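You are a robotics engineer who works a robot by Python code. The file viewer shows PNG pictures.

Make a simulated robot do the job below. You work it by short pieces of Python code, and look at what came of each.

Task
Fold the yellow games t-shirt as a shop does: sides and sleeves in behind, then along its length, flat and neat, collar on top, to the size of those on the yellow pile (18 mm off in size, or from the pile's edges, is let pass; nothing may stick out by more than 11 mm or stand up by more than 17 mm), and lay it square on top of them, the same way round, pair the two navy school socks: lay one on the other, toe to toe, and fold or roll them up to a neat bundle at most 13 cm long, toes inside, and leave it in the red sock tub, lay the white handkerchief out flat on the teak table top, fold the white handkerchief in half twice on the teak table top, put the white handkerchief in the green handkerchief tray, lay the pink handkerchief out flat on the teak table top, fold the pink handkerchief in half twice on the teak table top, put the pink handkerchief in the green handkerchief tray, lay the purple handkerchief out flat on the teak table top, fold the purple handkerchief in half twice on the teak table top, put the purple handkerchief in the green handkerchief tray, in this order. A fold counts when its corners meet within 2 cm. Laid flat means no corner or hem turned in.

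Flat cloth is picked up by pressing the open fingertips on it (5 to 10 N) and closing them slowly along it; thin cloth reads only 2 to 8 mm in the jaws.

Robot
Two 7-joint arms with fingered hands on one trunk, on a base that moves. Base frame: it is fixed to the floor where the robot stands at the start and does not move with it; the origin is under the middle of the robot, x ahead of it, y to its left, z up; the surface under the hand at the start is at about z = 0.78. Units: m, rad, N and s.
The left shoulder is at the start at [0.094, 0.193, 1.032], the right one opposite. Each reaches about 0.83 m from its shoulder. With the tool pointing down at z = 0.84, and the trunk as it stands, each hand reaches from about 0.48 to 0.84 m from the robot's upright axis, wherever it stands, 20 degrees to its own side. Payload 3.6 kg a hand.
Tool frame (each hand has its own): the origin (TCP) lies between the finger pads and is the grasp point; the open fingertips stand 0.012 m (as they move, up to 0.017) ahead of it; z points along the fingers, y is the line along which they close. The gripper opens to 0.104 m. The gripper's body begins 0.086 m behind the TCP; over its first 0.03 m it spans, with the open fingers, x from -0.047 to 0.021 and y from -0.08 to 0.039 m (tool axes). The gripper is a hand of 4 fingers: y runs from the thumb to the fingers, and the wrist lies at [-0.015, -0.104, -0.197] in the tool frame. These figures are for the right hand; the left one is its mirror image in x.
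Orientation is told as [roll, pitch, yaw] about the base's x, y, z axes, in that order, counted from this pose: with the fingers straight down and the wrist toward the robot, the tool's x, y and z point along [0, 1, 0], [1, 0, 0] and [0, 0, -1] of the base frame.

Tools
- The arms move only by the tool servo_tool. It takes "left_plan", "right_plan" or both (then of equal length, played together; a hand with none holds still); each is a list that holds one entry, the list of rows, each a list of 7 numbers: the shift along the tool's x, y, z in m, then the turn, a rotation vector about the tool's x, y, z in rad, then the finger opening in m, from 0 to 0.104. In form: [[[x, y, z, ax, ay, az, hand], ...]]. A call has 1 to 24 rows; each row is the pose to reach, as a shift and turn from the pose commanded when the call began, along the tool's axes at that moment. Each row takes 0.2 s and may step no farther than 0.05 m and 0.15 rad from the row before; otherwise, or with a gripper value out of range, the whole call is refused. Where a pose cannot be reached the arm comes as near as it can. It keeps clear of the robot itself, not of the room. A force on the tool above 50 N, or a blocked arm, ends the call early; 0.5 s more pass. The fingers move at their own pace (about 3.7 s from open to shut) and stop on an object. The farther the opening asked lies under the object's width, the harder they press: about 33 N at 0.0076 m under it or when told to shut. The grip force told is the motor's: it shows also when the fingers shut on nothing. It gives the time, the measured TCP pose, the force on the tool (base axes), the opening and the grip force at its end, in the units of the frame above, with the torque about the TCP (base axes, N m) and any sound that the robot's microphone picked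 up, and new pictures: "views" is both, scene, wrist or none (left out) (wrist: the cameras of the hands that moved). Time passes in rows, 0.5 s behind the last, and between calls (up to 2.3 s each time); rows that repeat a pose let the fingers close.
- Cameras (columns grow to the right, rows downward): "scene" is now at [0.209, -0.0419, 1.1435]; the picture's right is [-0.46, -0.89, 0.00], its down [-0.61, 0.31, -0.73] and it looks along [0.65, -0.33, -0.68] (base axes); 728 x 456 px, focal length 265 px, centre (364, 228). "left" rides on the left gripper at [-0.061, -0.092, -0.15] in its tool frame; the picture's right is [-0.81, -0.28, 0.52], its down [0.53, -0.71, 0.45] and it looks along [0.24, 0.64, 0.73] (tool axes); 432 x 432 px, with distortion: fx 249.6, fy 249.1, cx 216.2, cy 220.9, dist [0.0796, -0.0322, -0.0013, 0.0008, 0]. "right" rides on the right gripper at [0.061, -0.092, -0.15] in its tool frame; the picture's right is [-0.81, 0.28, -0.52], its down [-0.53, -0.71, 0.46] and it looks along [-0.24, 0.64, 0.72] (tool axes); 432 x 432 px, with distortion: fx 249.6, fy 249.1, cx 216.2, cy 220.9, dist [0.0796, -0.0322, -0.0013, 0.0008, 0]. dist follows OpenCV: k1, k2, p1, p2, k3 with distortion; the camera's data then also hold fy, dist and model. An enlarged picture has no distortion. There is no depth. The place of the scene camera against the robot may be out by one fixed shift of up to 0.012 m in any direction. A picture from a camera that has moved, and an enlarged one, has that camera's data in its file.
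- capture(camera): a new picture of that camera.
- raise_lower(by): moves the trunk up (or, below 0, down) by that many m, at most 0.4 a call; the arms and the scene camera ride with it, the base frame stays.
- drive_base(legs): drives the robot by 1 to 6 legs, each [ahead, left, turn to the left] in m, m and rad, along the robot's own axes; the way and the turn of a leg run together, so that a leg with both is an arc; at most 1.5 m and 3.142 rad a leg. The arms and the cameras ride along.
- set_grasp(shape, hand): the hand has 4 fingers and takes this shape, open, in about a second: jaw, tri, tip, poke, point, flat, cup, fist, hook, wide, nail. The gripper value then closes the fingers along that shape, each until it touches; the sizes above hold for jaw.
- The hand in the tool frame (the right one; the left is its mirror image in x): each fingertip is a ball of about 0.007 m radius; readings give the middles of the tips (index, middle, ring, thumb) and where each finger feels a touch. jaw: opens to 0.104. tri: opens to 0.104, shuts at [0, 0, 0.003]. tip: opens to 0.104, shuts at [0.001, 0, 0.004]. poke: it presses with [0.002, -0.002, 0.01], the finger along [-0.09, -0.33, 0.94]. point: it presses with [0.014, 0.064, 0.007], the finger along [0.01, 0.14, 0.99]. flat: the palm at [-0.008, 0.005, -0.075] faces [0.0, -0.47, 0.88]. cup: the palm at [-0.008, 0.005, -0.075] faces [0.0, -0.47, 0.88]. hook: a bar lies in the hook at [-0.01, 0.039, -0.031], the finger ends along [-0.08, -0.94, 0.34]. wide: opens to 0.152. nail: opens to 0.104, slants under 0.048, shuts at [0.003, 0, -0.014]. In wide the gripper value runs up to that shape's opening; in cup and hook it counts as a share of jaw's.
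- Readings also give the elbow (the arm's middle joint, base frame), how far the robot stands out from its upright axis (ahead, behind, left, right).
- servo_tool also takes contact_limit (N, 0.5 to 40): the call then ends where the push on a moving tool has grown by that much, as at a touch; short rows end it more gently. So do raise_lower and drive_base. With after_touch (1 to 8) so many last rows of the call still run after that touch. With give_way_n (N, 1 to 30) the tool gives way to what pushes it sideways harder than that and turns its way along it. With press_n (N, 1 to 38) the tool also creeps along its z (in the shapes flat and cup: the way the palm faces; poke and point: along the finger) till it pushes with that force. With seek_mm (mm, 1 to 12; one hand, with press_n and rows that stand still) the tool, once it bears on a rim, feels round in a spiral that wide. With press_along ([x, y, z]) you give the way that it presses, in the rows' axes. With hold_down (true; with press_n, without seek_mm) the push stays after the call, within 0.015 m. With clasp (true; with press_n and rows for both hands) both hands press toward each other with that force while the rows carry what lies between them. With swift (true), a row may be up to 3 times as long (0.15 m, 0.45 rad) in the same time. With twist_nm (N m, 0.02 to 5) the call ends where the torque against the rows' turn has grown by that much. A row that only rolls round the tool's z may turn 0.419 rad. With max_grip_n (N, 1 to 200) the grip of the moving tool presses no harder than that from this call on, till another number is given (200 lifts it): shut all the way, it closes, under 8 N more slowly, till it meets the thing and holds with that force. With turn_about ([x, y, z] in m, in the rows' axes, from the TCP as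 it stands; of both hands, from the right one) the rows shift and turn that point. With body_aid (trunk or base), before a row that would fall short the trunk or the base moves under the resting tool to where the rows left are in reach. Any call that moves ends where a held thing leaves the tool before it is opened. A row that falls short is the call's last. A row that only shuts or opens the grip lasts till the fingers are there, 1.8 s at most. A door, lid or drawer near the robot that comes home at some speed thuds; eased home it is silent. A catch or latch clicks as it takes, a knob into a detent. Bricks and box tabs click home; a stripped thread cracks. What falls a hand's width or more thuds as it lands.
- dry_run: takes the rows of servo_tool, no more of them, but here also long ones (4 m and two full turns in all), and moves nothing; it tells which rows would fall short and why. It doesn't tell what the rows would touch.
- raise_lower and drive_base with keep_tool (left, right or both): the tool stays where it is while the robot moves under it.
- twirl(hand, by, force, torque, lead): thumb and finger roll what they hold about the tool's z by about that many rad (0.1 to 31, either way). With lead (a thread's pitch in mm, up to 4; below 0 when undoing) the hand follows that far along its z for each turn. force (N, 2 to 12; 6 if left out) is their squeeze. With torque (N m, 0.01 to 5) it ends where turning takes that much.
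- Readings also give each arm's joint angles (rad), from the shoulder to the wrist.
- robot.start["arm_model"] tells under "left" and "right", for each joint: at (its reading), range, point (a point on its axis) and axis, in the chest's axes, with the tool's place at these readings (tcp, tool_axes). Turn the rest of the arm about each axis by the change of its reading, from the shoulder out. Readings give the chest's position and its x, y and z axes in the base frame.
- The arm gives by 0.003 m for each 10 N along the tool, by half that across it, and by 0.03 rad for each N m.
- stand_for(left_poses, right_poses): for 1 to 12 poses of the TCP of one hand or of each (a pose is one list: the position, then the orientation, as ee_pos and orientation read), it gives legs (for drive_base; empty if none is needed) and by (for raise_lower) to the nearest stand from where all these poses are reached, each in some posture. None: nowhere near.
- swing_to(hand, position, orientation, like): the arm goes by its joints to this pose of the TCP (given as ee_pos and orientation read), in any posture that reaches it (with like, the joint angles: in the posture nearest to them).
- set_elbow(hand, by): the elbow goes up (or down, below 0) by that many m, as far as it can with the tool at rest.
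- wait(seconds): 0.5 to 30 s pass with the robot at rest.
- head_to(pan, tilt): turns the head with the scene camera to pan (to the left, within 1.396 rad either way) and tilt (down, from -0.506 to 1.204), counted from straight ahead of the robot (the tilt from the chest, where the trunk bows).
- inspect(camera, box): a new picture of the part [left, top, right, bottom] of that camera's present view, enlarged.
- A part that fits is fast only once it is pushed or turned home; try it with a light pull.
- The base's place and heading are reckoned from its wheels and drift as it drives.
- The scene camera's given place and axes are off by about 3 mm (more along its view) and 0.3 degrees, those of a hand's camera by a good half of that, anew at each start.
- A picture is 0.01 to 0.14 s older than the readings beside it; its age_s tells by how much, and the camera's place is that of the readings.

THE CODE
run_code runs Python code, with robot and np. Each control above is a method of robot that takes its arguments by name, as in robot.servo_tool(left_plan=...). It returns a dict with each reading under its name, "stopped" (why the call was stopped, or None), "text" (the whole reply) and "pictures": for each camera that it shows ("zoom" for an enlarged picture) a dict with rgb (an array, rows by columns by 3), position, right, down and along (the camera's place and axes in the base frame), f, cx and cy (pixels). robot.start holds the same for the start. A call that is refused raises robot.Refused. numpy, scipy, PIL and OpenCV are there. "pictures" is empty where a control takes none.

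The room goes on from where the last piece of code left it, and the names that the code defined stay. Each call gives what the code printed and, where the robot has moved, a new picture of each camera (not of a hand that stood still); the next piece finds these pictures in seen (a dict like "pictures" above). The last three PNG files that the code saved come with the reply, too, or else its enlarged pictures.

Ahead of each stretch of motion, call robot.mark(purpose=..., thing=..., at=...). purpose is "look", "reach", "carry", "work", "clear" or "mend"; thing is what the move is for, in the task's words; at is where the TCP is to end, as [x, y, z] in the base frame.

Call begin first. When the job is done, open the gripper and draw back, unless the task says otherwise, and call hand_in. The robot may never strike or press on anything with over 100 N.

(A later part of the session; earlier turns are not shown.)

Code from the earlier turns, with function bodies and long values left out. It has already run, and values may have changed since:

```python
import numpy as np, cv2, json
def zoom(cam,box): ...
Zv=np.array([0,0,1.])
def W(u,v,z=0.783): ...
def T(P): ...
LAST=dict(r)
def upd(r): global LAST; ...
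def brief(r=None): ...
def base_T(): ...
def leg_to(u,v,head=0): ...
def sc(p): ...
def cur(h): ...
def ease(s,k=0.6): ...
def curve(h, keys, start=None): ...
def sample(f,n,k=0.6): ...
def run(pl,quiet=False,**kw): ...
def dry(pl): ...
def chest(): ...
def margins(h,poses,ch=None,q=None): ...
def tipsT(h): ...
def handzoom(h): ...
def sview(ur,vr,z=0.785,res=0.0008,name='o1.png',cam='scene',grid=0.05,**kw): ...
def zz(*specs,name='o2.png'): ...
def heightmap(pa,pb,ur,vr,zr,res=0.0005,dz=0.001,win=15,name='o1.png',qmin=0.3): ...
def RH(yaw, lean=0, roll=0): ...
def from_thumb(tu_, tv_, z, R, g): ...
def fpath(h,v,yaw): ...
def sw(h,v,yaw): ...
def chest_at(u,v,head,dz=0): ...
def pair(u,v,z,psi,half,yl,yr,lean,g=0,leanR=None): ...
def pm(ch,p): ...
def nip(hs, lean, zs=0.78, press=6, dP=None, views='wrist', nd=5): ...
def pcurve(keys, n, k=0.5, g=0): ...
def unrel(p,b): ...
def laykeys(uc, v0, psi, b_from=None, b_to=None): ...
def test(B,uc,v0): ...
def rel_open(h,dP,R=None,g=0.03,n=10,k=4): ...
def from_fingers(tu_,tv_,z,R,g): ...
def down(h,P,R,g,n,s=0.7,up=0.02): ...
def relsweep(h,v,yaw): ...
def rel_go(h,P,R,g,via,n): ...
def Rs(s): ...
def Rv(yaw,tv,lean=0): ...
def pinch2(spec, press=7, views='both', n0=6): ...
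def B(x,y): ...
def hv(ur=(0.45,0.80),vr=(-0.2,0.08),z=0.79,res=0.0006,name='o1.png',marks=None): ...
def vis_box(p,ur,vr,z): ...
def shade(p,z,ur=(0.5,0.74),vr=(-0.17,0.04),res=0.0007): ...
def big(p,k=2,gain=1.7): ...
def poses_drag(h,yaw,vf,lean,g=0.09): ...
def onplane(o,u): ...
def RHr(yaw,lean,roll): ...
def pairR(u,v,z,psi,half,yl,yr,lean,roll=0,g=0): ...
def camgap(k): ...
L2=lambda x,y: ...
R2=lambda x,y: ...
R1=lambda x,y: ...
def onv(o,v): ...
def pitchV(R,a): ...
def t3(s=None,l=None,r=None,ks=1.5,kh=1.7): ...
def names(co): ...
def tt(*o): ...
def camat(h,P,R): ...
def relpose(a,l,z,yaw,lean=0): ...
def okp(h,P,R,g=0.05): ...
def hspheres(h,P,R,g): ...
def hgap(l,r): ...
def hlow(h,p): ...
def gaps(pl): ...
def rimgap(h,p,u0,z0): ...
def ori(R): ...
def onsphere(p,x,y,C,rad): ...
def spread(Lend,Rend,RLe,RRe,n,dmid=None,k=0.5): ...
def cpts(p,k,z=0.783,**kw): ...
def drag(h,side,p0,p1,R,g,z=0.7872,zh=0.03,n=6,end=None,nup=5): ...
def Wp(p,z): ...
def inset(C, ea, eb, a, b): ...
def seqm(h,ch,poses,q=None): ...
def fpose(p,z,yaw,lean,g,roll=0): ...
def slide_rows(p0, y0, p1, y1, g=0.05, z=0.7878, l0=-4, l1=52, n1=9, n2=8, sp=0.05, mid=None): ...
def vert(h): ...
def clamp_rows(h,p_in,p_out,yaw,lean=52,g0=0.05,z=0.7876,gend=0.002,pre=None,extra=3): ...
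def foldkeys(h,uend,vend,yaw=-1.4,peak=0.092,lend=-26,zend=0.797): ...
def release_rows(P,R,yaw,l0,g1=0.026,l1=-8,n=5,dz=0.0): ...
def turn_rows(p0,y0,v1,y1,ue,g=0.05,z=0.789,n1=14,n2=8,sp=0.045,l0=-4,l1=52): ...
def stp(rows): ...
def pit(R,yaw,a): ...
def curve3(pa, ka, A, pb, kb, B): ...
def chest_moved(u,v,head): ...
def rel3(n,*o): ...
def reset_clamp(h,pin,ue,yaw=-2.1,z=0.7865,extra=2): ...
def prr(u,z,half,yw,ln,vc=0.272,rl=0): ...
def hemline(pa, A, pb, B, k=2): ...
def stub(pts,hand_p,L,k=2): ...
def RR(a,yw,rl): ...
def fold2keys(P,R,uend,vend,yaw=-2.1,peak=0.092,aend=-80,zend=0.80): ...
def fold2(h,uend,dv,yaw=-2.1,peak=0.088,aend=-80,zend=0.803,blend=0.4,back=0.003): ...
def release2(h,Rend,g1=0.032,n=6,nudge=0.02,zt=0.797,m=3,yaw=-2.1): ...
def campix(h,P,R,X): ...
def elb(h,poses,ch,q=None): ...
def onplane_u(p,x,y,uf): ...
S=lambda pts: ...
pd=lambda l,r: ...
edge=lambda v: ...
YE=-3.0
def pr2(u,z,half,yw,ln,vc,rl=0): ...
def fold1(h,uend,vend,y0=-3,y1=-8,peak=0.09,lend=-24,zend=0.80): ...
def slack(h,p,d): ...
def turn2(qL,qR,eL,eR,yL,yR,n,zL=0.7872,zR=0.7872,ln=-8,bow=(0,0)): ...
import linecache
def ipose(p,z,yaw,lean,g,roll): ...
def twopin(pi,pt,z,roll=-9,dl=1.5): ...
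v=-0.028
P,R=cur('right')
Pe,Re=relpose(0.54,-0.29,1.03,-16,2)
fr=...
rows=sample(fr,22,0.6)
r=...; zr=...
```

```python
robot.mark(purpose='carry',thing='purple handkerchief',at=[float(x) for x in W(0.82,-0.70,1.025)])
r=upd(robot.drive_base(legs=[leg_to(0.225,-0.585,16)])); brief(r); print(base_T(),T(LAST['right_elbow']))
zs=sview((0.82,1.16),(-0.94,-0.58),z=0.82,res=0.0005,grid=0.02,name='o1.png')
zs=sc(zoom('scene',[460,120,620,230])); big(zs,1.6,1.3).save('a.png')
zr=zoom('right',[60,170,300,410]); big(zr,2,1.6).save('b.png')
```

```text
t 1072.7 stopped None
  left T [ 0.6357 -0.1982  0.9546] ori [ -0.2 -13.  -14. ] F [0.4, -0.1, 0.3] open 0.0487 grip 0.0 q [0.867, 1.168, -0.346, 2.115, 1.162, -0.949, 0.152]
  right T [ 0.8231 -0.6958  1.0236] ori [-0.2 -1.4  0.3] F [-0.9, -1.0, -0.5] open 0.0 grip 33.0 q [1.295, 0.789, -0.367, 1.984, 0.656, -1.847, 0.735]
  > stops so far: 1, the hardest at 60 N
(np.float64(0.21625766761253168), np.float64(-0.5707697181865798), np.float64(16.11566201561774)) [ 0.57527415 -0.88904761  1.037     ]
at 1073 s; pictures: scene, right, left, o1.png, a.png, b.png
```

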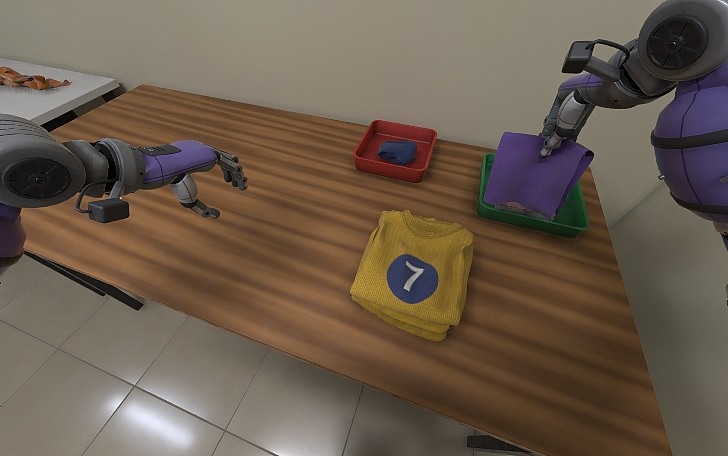

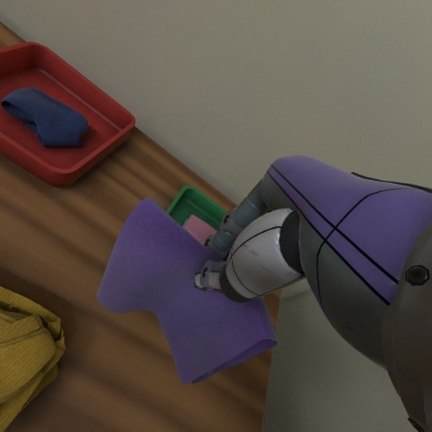

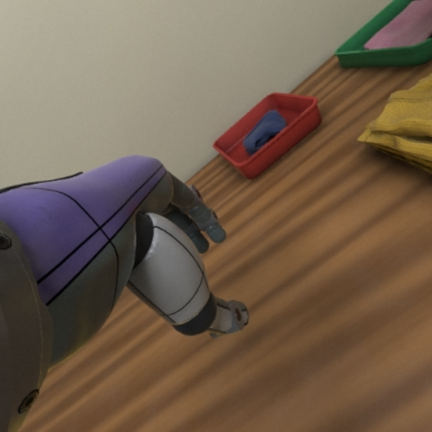

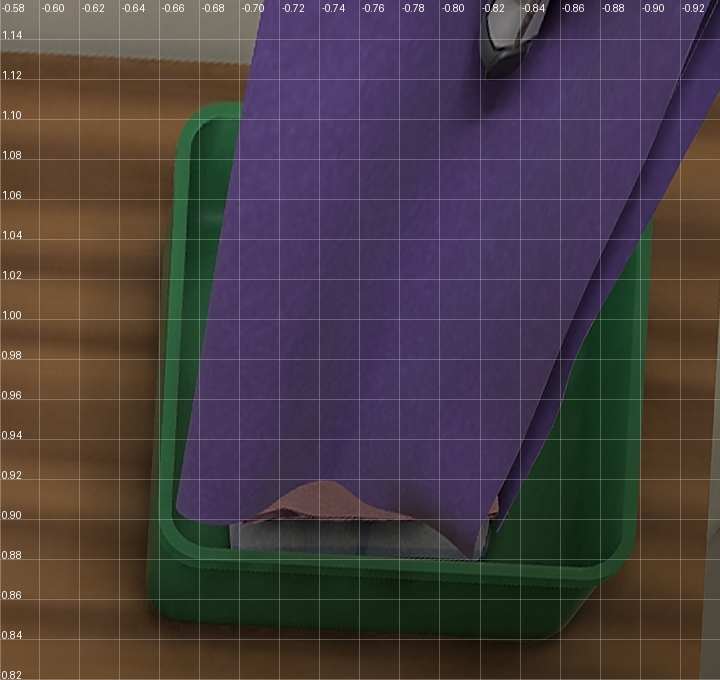

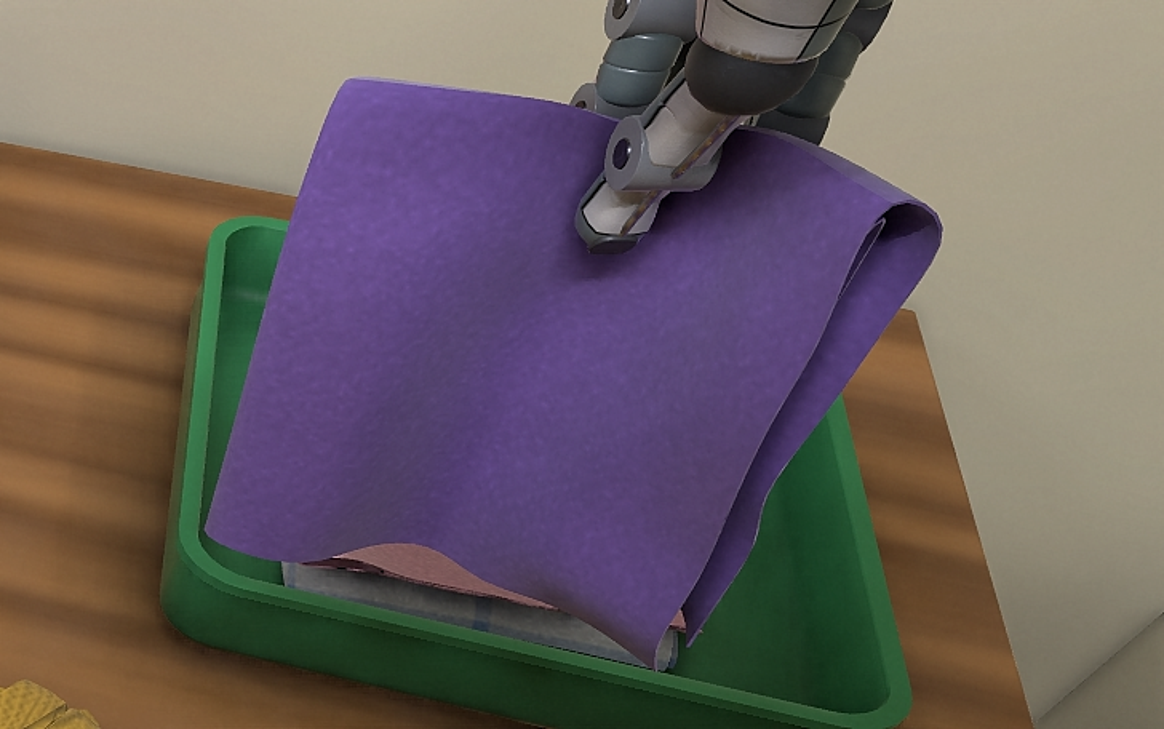

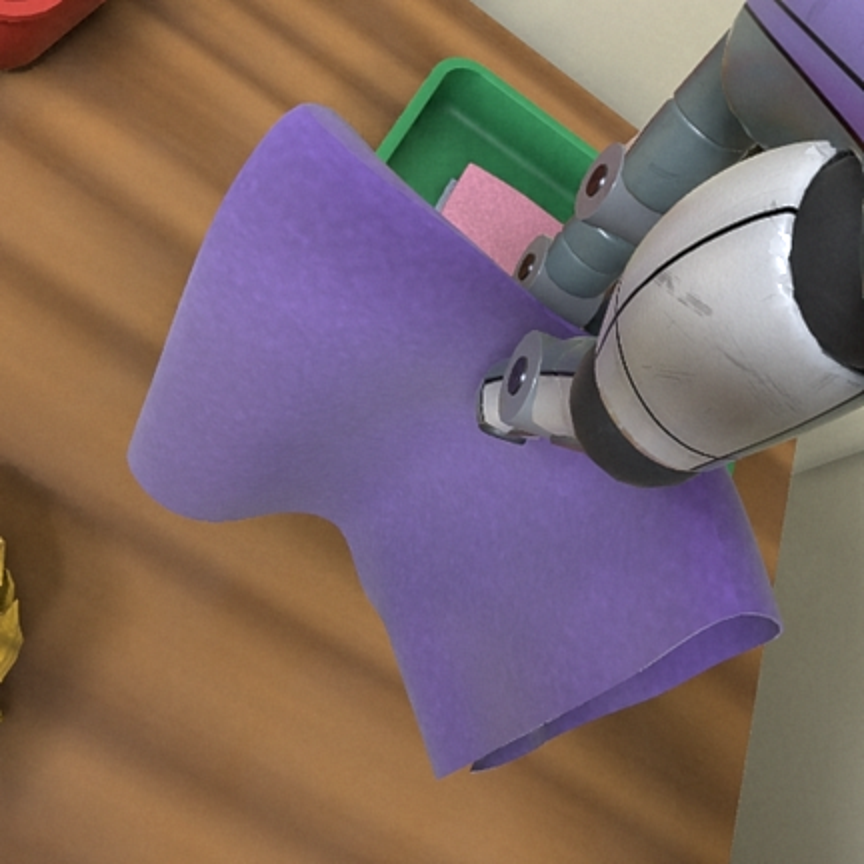

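```python
for n,a,b in(('BR',(656,669),(438,777)),('BR2',(690,647),(472,770)),('BL',(206,531),(129,457)),('CL',(350,78),(303,104)),('CR',(938,222),(781,628)),('BM',(405,545),(335,518))):
    print(n,tt((zs,a[0]/1.6,a[1]/1.6),(zr,b[0]/2,b[1]/2)))
print(T(cur('right')[0]))
cpts(zr,2,z=0.797,pinkFL=(470,163)); cpts(zr,2,z=0.82,rimFL=(458,60))
cpts(zs,1.6,z=0.795,pinkNL=(315,563),pinkNR=(702,632),whiteNL=(283,563))
```

```text
BR (array([ 0.7683, -0.7456,  0.9258]), np.float64(0.0016))
BR2 (array([ 0.7715, -0.7507,  0.9327]), np.float64(0.0016))
BL (array([ 0.8084, -0.6398,  0.9079]), np.float64(0.0005))
CL (array([ 0.8347, -0.6297,  1.0381]), np.float64(0.0004))
CR (array([ 0.7862, -0.7399,  1.0512]), np.float64(0.0015))
BM (array([ 0.8188, -0.6965,  0.9076]), np.float64(0.0009))
[ 0.82312959 -0.69577469  1.0236    ]
{'pinkFL': [1.0564, -0.71]}
{'rimFL': [1.0941, -0.6746]}
{'pinkNL': [0.9279, -0.7164], 'pinkNR': [0.9302, -0.8514], 'whiteNL': [0.9246, -0.7048]}
at 1073 s; pictures: none, as the robot has not moved
```

```python
vt=-0.776
K=[(0.22,W(0.872,vt+0.03,0.988),RH(7,1),0.0),(0.36,W(0.906,vt+0.004,0.955),RH(11,1),0.0),(0.50,W(0.938,vt,0.914),RH(12,0),0.0),(0.62,W(0.968,vt,0.893),RH(10,0),0.0),(0.76,W(0.997,vt,0.866),RH(7,0),0.0),(0.89,W(1.017,vt,0.841),RH(4,1),0.0),(1,W(1.028,vt,0.819),RH(2,2),0.0)]
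FT=curve('right',K)
ss=[0.22,0.36,0.5,0.62,0.76,0.89,1]
R=RH(6,12); ex=[(from_thumb(1.022,vt,0.816,R,0.03),R,0.03),(from_thumb(1.034,vt,0.816,R,0.03),R,0.03)]
ps=[FT(s) for s in ss]+ex
print(margins('right',ps)); print([rimgap('right',p,1.094,0.824) for p in ps],[rimgap('right',p,0.879,0.824) for p in ps])
for dz in (-0.04,-0.08):
    c,A=chest(); print(dz,margins('right',ps,ch=(c+Zv*dz,A)))
r=dry({'right':ps})
```

```text
[0.56, 0.76, 0.86, 0.93, 0.82, 0.57, 0.22, 0.51, 0.16]
[0.255, 0.206, 0.154, 0.118, 0.08, 0.05, 0.031, 0.018, 0.006] [0.153, 0.121, 0.093, 0.096, 0.1, 0.097, 0.095, 0.096, 0.107]
-0.04 [0.51, 0.71, 0.82, 0.88, 0.88, 0.68, 0.52, 0.67, 0.49]
-0.08 [0.45, 0.66, 0.77, 0.83, 0.91, 0.75, 0.63, 0.77, 0.62]
every row is in reach
right fingertips at the last pose, as now bent (base frame): [[0.816, -1.023, 0.821], [0.811, -1.041, 0.82], [0.798, -1.055, 0.825], [0.8, -1.026, 0.82]]
at 1073 s; pictures: scene
```

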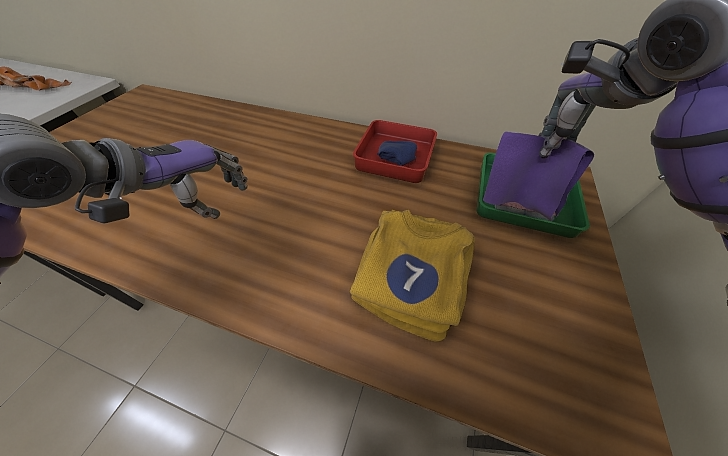

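```python
rows=[FT(0.64*ease((i+1)/14,0.5)) for i in range(14)]; print(stp(rows))
robot.mark(purpose='carry',thing='purple handkerchief',at=[float(x) for x in FT(1)[0]])
r=run({'right':rows})
zs=sc(zoom('scene',[465,145,609,245])); big(zs,1.6,1.3).save('a.png')
zr=zoom('right',[40,170,290,420]); big(zr,2,1.6).save('b.png')
```

```text
(np.float64(0.023455353915367936), np.float64(0.029152230651426508))
t 1076.2 stopped None
  left T [ 0.6356 -0.1987  0.9548] ori [ -0.2 -13.  -14. ] F [0.2, 0.0, 0.2] open 0.0487 grip 0.0 q [0.867, 1.168, -0.347, 2.115, 1.162, -0.949, 0.152]
  right T [ 0.9718 -0.7761  0.8894] ori [0.2 0.  9.7] F [-0.8, -0.9, -0.3] open 0.0 grip 33.2 q [1.353, 0.684, -0.386, 1.086, 0.714, -1.187, 0.079]
  > right joints allow a turn about the tool's z of: [1.396, -0.698]
  > stops so far: 1, the hardest at 60 N
  err right [-0.0007 -0.0001  0.0001] 0.004
at 1076 s; pictures: scene, right, a.png, b.png
```

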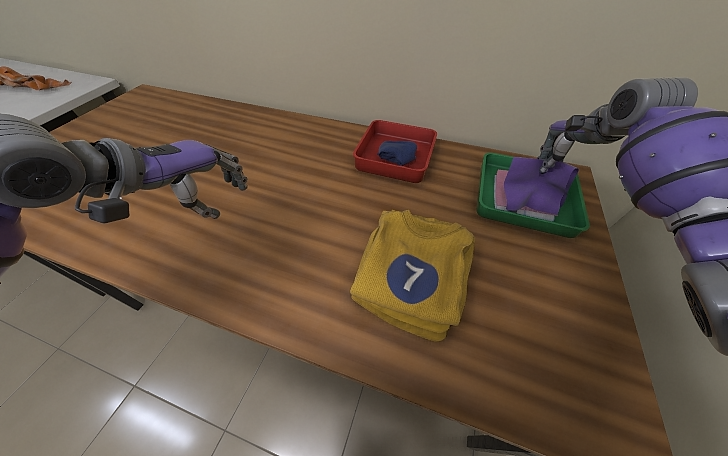

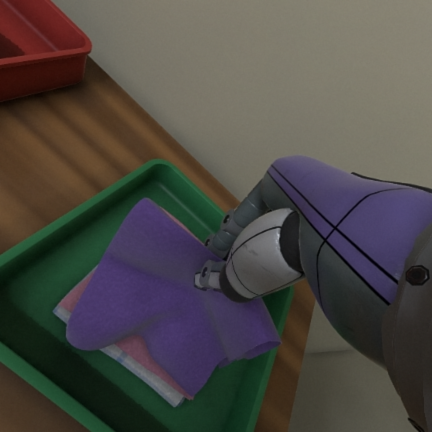

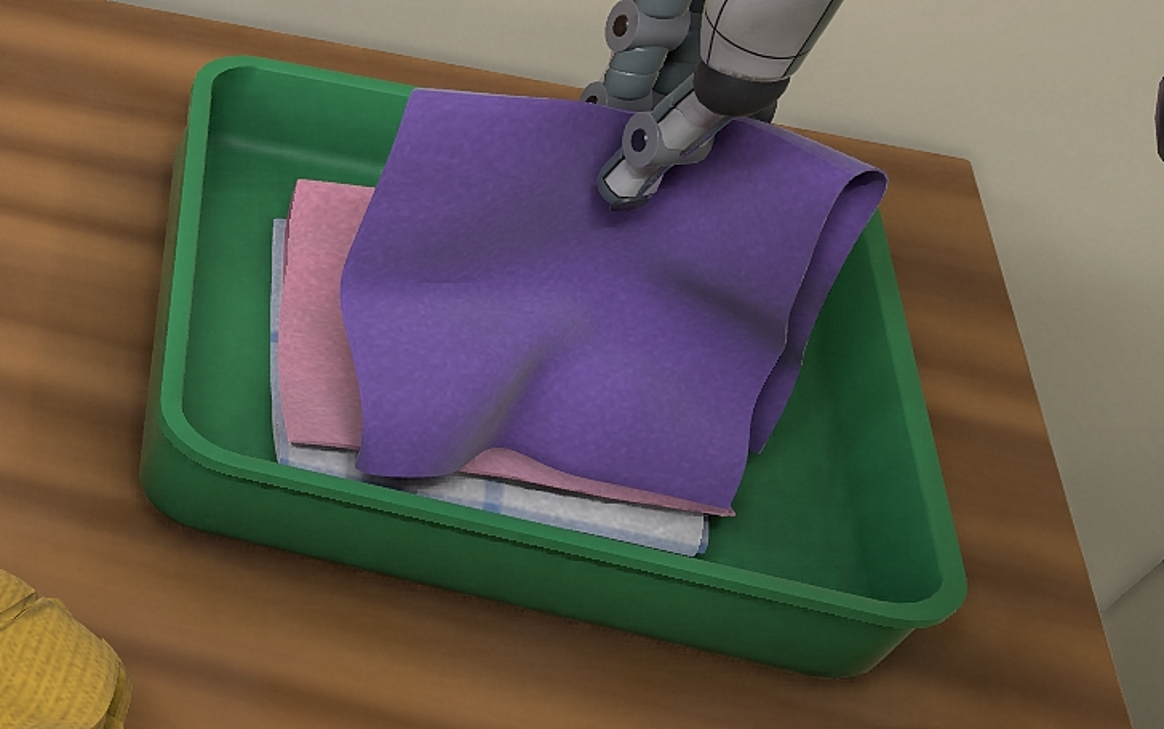

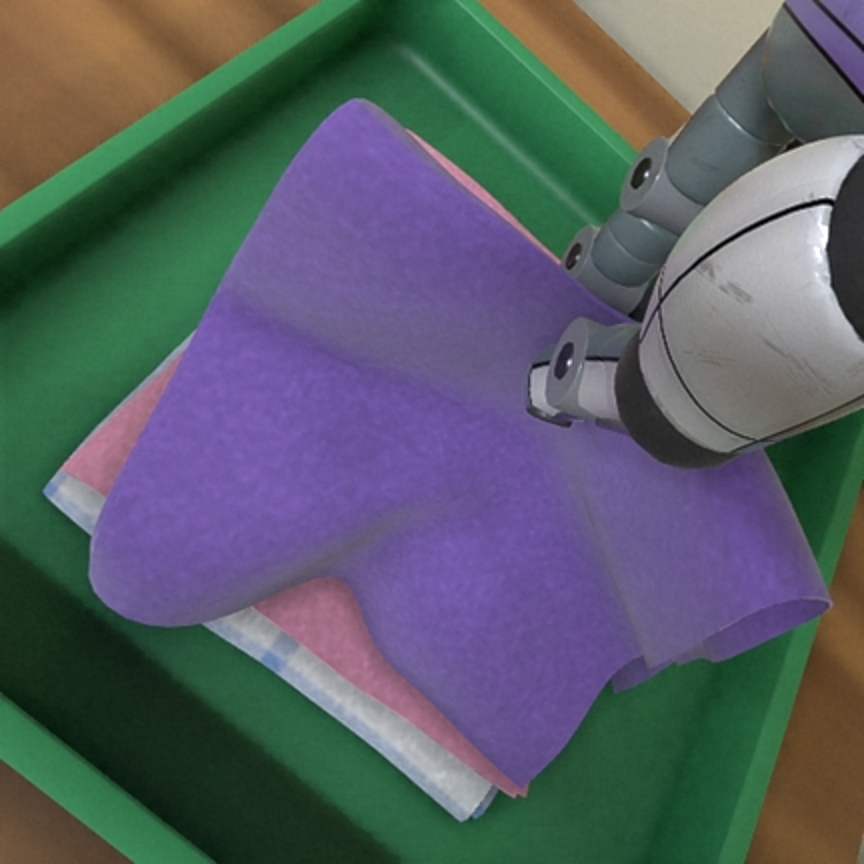

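```python
for n,a,b in(('BR',(730,510),(524,790)),('BR2',(762,452),(615,690)),('CL',(413,90),(355,100)),('CR',(886,178),(831,603)),('BM',(495,448),(335,578)),('BL',(357,468),(90,570)),('kneeR',(785,348),(650,665)),('kneeL',(342,290),(220,295))):
    print(n,tt((zs,a[0]/1.6,a[1]/1.6),(zr,b[0]/2,b[1]/2)))
z1=sc(zoom('scene',[540,180,588,216])); big(z1,1.3,1.6).save('a.png')
z2=zoom('right',[180,325,290,415]); big(z2,1.8,1.9).save('b.png')
z3=sc(zoom('scene',[496,186,546,222])); big(z3,1.3,1.6).save('c.png')
```

```text
BR (array([ 0.9178, -0.8403,  0.807 ]), np.float64(0.0011))
BR2 (array([ 0.9491, -0.8542,  0.8062]), np.float64(0.0019))
CL (array([ 0.9738, -0.7079,  0.9032]), np.float64(0.0009))
CR (array([ 0.9446, -0.827 ,  0.9183]), np.float64(0.0014))
BM (array([ 0.9319, -0.773 ,  0.8021]), np.float64(0.0003))
BL (array([ 0.9041, -0.7264,  0.807 ]), np.float64(0.0004))
kneeR (array([ 0.9414, -0.8337,  0.8557]), np.float64(0.0014))
kneeL (array([ 0.9544, -0.7099,  0.8388]), np.float64(0.0012))
at 1076 s; pictures: a.png, b.png, c.png
```

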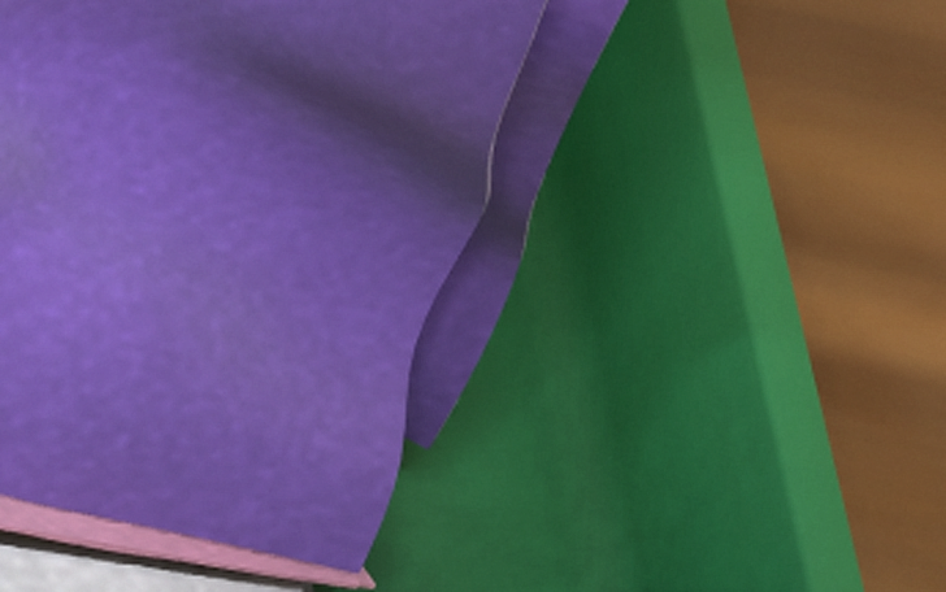

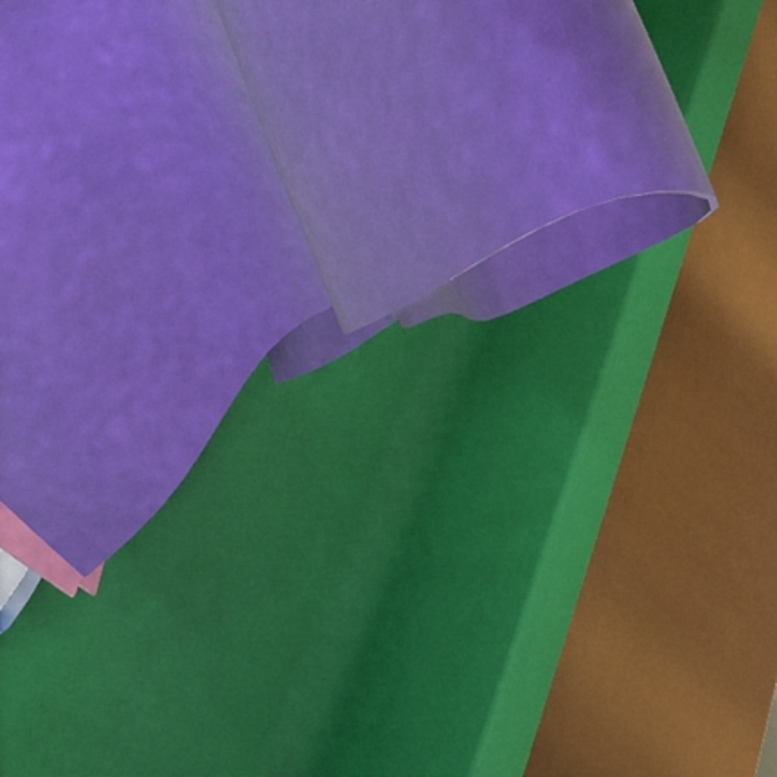

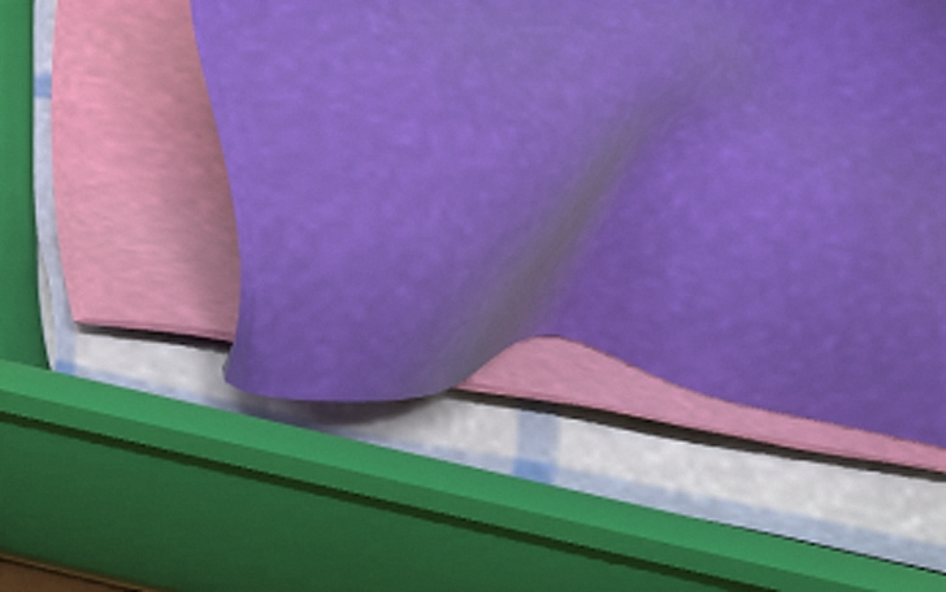

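```python
for p in ((0.904,-0.726,0.807),(0.954,-0.71,0.839),(0.974,-0.708,0.903),(0.949,-0.854,0.806)):
    print(campix('left',*cur('left'),W(*p))[0])
zl=zoom('left',[360,0,432,72]); big(zl,1.8,1.9).save('a.png')
zr=zoom('right',[60,280,180,400]); big(zr,1.8,1.9).save('b.png')
```

```text
[425.  39.]
[391.  32.]
[374.  -1.]
[453.  -1.]
at 1076 s; pictures: a.png, b.png
```

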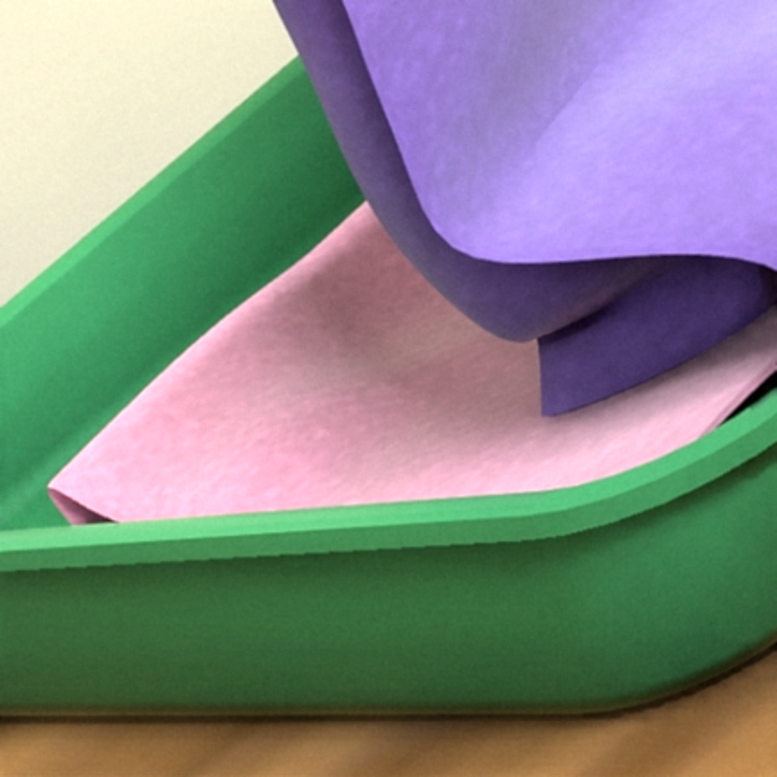

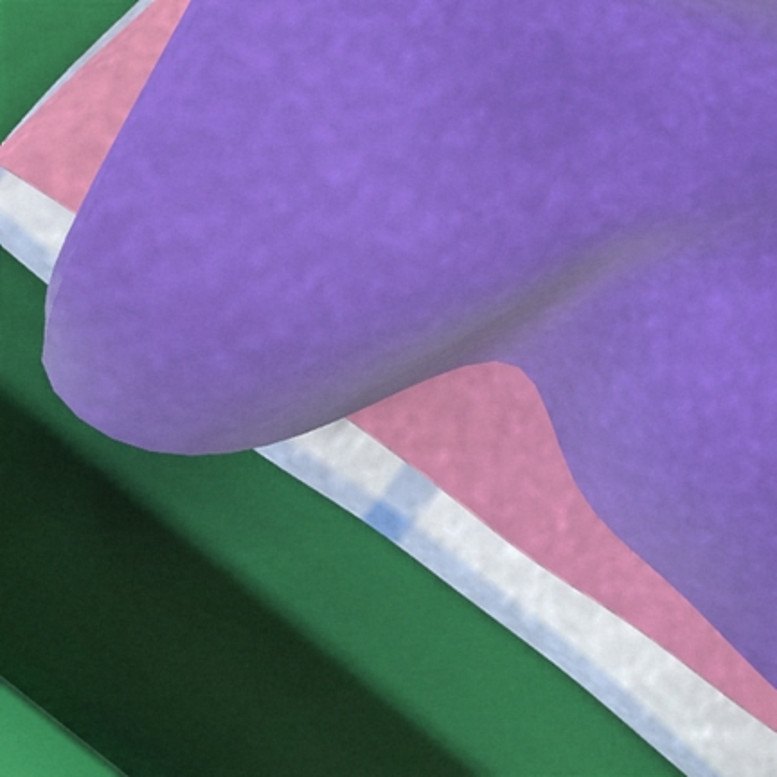

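```python
cpts(zl,1.8,z=0.799,fin=(545,417))
K=[(0.12,W(0.958,vt,0.918),RH(10,0),0.0),(0.26,W(0.935,vt,0.953),RH(11,0),0.0),(0.41,W(0.888,vt,0.963),RH(12,0),0.0),(0.55,W(0.852,vt,0.948),RH(12,0),0.0),(0.68,W(0.848,vt,0.917),RH(12,0),0.0),(0.82,W(0.882,vt,0.903),RH(11,0),0.0),(1,W(0.935,vt,0.893),RH(8,0),0.0)]
f=curve('right',K); rows=sample(f,22,0.35); print(stp(rows),margins('right',rows[::3]))
r=dry({'right':rows})
if r['text'].startswith('every'):
    robot.mark(purpose='mend',thing='purple handkerchief',at=[float(x) for x in rows[-1][0]])
    r=run({'right':rows})
    zs=sc(zoom('scene',[465,145,609,245])); big(zs,1.6,1.3).save('a.png')
    zr=zoom('right',[40,170,290,420]); big(zr,2,1.6).save('b.png')
    zl=zoom('left',[350,0,432,82]); big(zl,1.6,1.9).save('c.png')
```

```text
{'fin': [0.9449, -0.7159]}
(np.float64(0.0181549510351455), np.float64(0.012075259830019698)) [0.81, 0.74, 0.7, 0.73, 0.72, 0.8, 0.89, 0.91]
every row is in reach
right fingertips at the last pose, as now bent (base frame): [[0.7, -0.994, 0.888], [0.695, -1.01, 0.888], [0.684, -1.025, 0.896], [0.684, -0.996, 0.89]]
t 1081.1 stopped None
  left T [ 0.6357 -0.1986  0.9547] ori [ -0.1 -13.  -14. ] F [0.3, 0.1, 0.3] open 0.0487 grip 0.0 q [0.866, 1.168, -0.347, 2.114, 1.161, -0.948, 0.152]
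  right T [ 0.9358 -0.7758  0.8931] ori [0. 0. 8.] F [-0.9, -1.4, -0.3] open 0.0 grip 33.2 q [1.21, 0.757, -0.342, 1.339, 0.698, -1.262, 0.225]
  > right joints allow a turn about the tool's z of: [1.745, -1.047]
  > stops so far: 1, the hardest at 60 N
  err right [0.0008 0.0002 0.0001] 0.0
at 1082 s; pictures: scene, right, a.png, b.png, c.png
```

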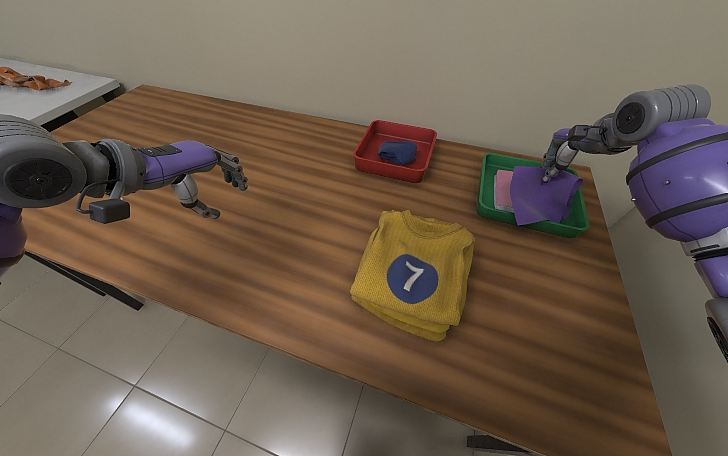

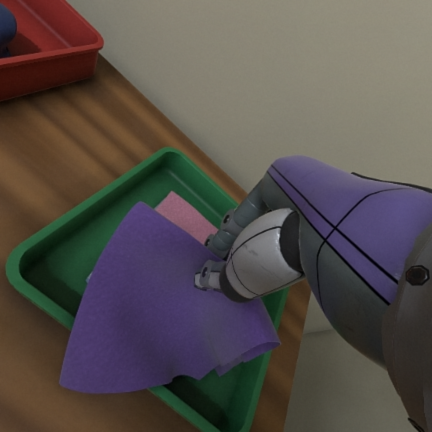

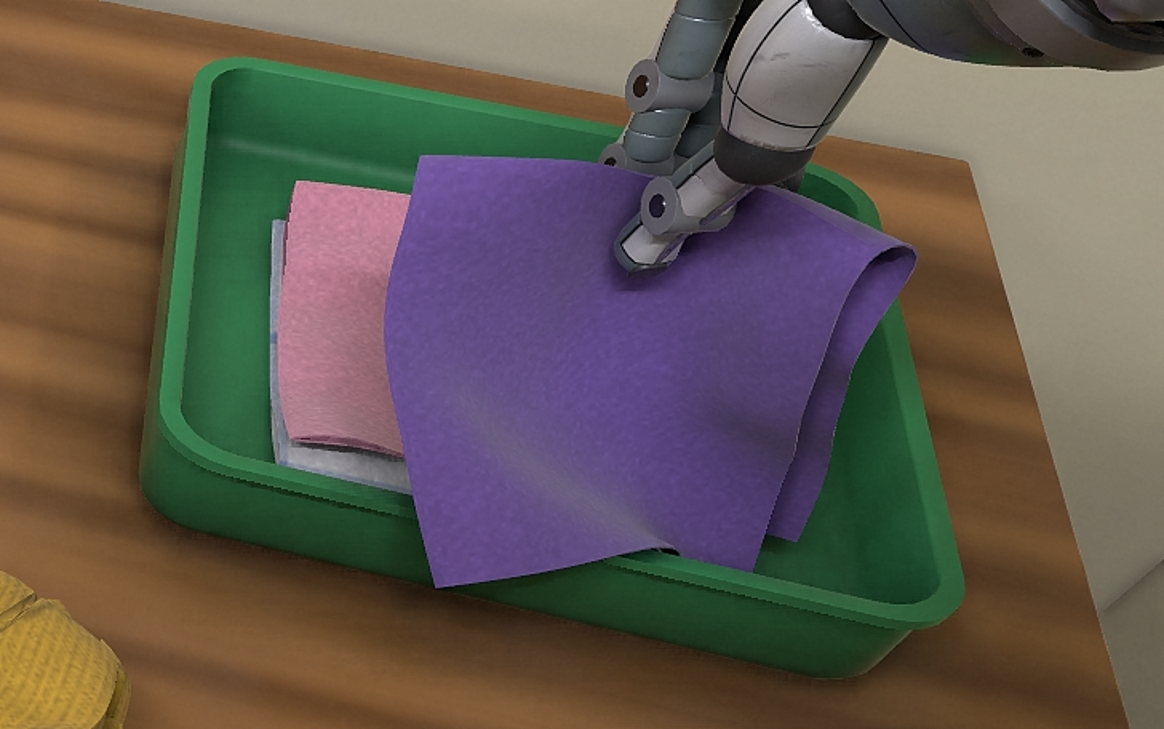

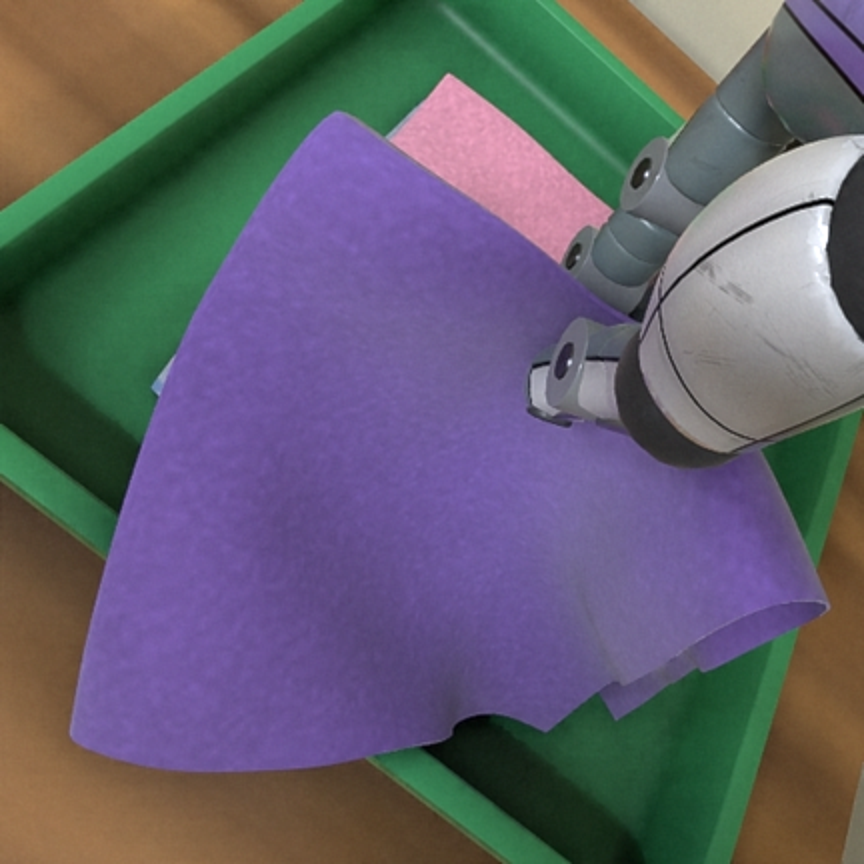

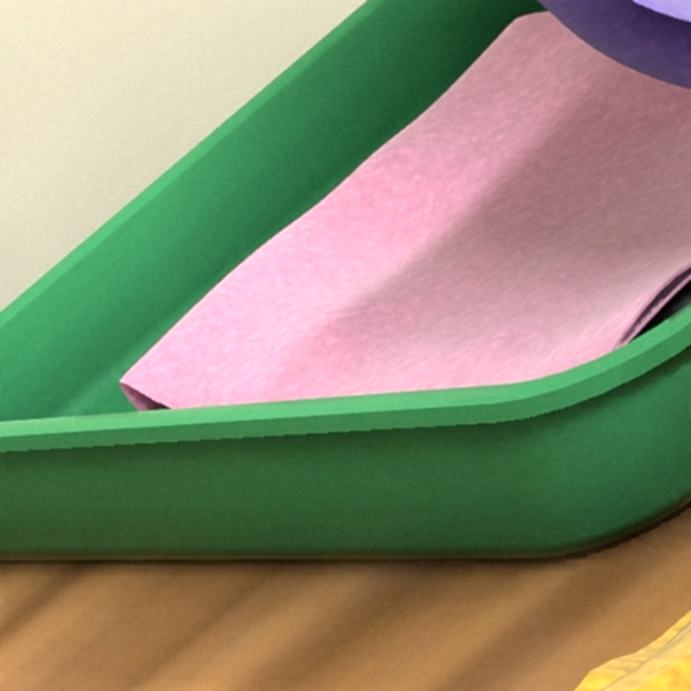

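```python
for n,a,b in(('BR',(752,572),(548,731)),('BR2',(798,542),(615,719)),('BL',(437,587),(71,738))):
    print(n,tt((zs,a[0]/1.6,a[1]/1.6),(zr,b[0]/2,b[1]/2)))
K=[(0.28,W(0.969,vt,0.882),RH(7,0),0.0),(0.56,W(0.998,vt+0.001,0.862),RH(5,0),0.0),(0.8,W(1.018,vt+0.002,0.840),RH(3,1),0.0),(1,W(1.028,vt+0.002,0.820),RH(1,2),0.0)]
f=curve('right',K); rows=sample(f,11,0.5); print(stp(rows),margins('right',rows[::2]))
r=dry({'right':rows})
if r['text'].startswith('every'):
    robot.mark(purpose='carry',thing='purple handkerchief',at=[float(x) for x in rows[-1][0]])
    r=run({'right':rows}); print(np.round(tipsT('right'),4))
    zs=sc(zoom('scene',[465,145,609,245])); big(zs,1.6,1.3).save('a.png')
    zr=zoom('right',[0,130,300,430]); big(zr,2,1.6).save('b.png')
    zl=zoom('left',[350,0,432,82]); big(zl,1.6,1.9).save('c.png')
```

```text
BR (array([ 0.8947, -0.8435,  0.8042]), np.float64(0.0028))
BR2 (array([ 0.9045, -0.8556,  0.8114]), np.float64(0.0018))
BL (array([ 0.8442, -0.7418,  0.8213]), np.float64(0.0004))
(np.float64(0.014731331056990904), np.float64(0.01840721284623643)) [0.78, 0.83, 0.91, 0.7, 0.48, 0.28]
every row is in reach
right fingertips at the last pose, as now bent (base frame): [[0.79, -1.018, 0.815], [0.784, -1.034, 0.815], [0.77, -1.047, 0.823], [0.774, -1.018, 0.817]]
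t 1084.1 stopped None
  left T [ 0.6357 -0.1985  0.9547] ori [ -0.1 -13.  -14. ] F [0.4, 0.2, 0.3] open 0.0487 grip 0.1 q [0.866, 1.168, -0.347, 2.114, 1.161, -0.948, 0.152]
  right T [ 1.0276 -0.7746  0.8202] ori [ 0.1 -2.   1.1] F [-1.3, -1.0, 0.4] open 0.0 grip 33.2 q [1.62, 0.431, -0.421, 0.307, 0.595, -0.756, -0.045]
  > right joints allow a turn about the tool's z of: [0.524, 0.0]
  > stops so far: 1, the hardest at 60 N
  err right [-0.0004 -0.0006  0.0002] 0.003
[[ 1.0346 -0.7688  0.8148]
 [ 1.0323 -0.7854  0.8153]
 [ 1.0241 -0.8017  0.8228]
 [ 1.0195 -0.7729  0.8171]]
at 1084 s; pictures: scene, right, a.png, b.png, c.png
```

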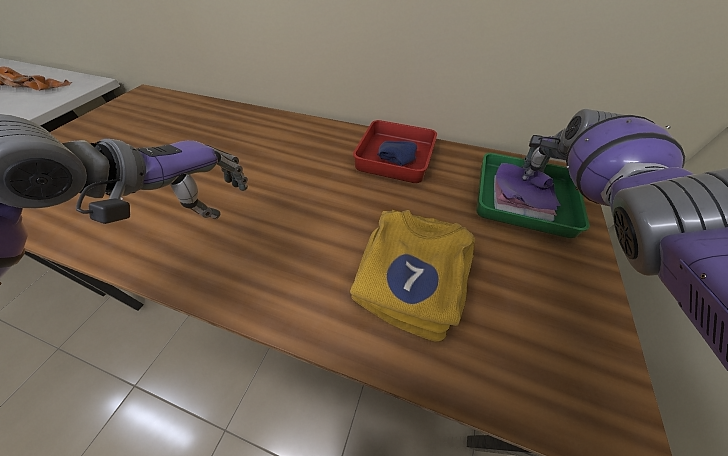

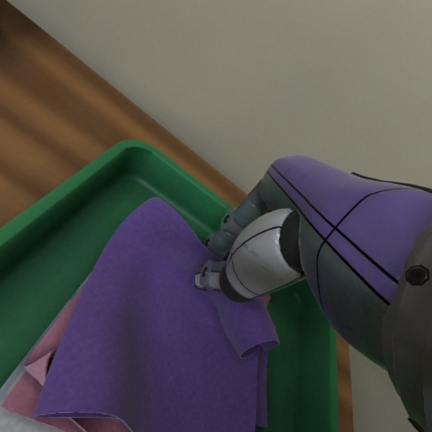

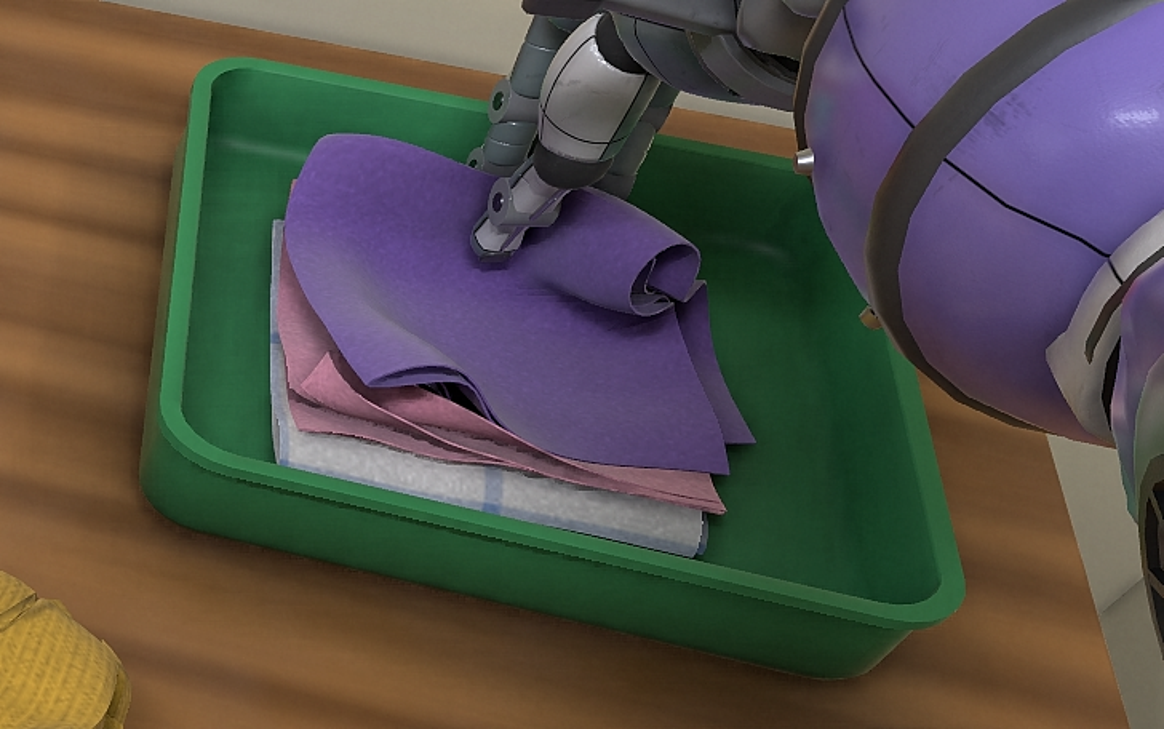

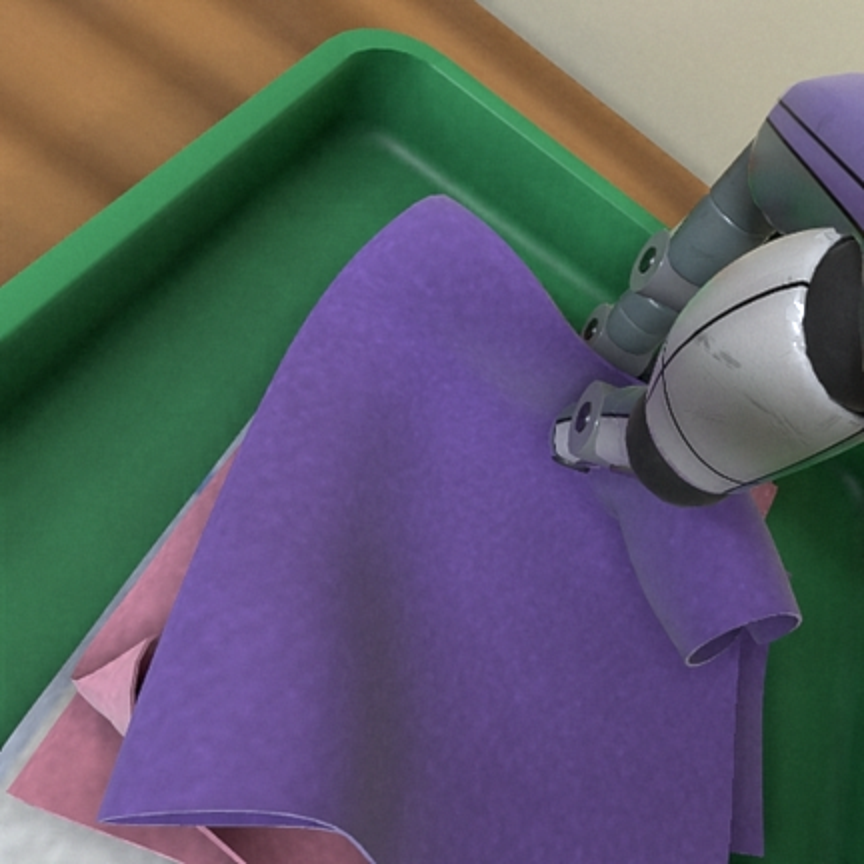

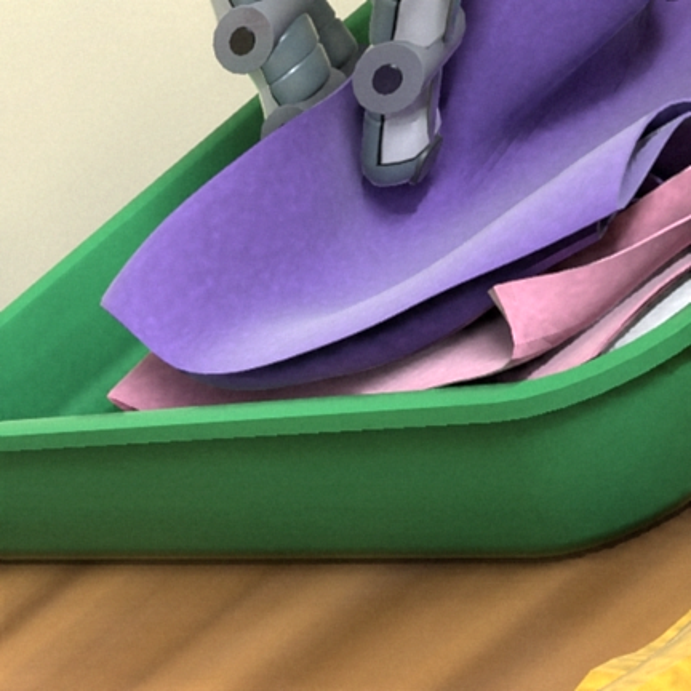

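```python
cpts(zs,1.6,z=0.80,near=(728,474),far=(755,443),pinkR=(725,514),pinkR2=(724,500),pinkL=(297,429),pinkFlap=(332,352),BL=(367,386))
z1=sc(zoom('scene',[535,190,571,220])); big(z1,1.3,1.6).save('a.png')
z3=sc(zoom('scene',[494,184,542,216])); big(z3,1.3,1.6).save('b.png')
z2=zoom('right',[200,300,332,432]); big(z2,1.6,1.9).save('c.png')
print(LAST['trunk travel left (down, up)'],T(LAST['right_elbow']))
```

```text
{'near': [0.9435, -0.8487], 'far': [0.9614, -0.8597], 'pinkR': [0.924, -0.8449], 'pinkR2': [0.9305, -0.8455], 'pinkL': [0.9257, -0.7104], 'pinkFlap': [0.9684, -0.7233], 'BL': [0.954, -0.7344]}
[-0.406, 0.13] [ 0.63544823 -0.7736133   1.077     ]
at 1084 s; pictures: a.png, b.png, c.png
```

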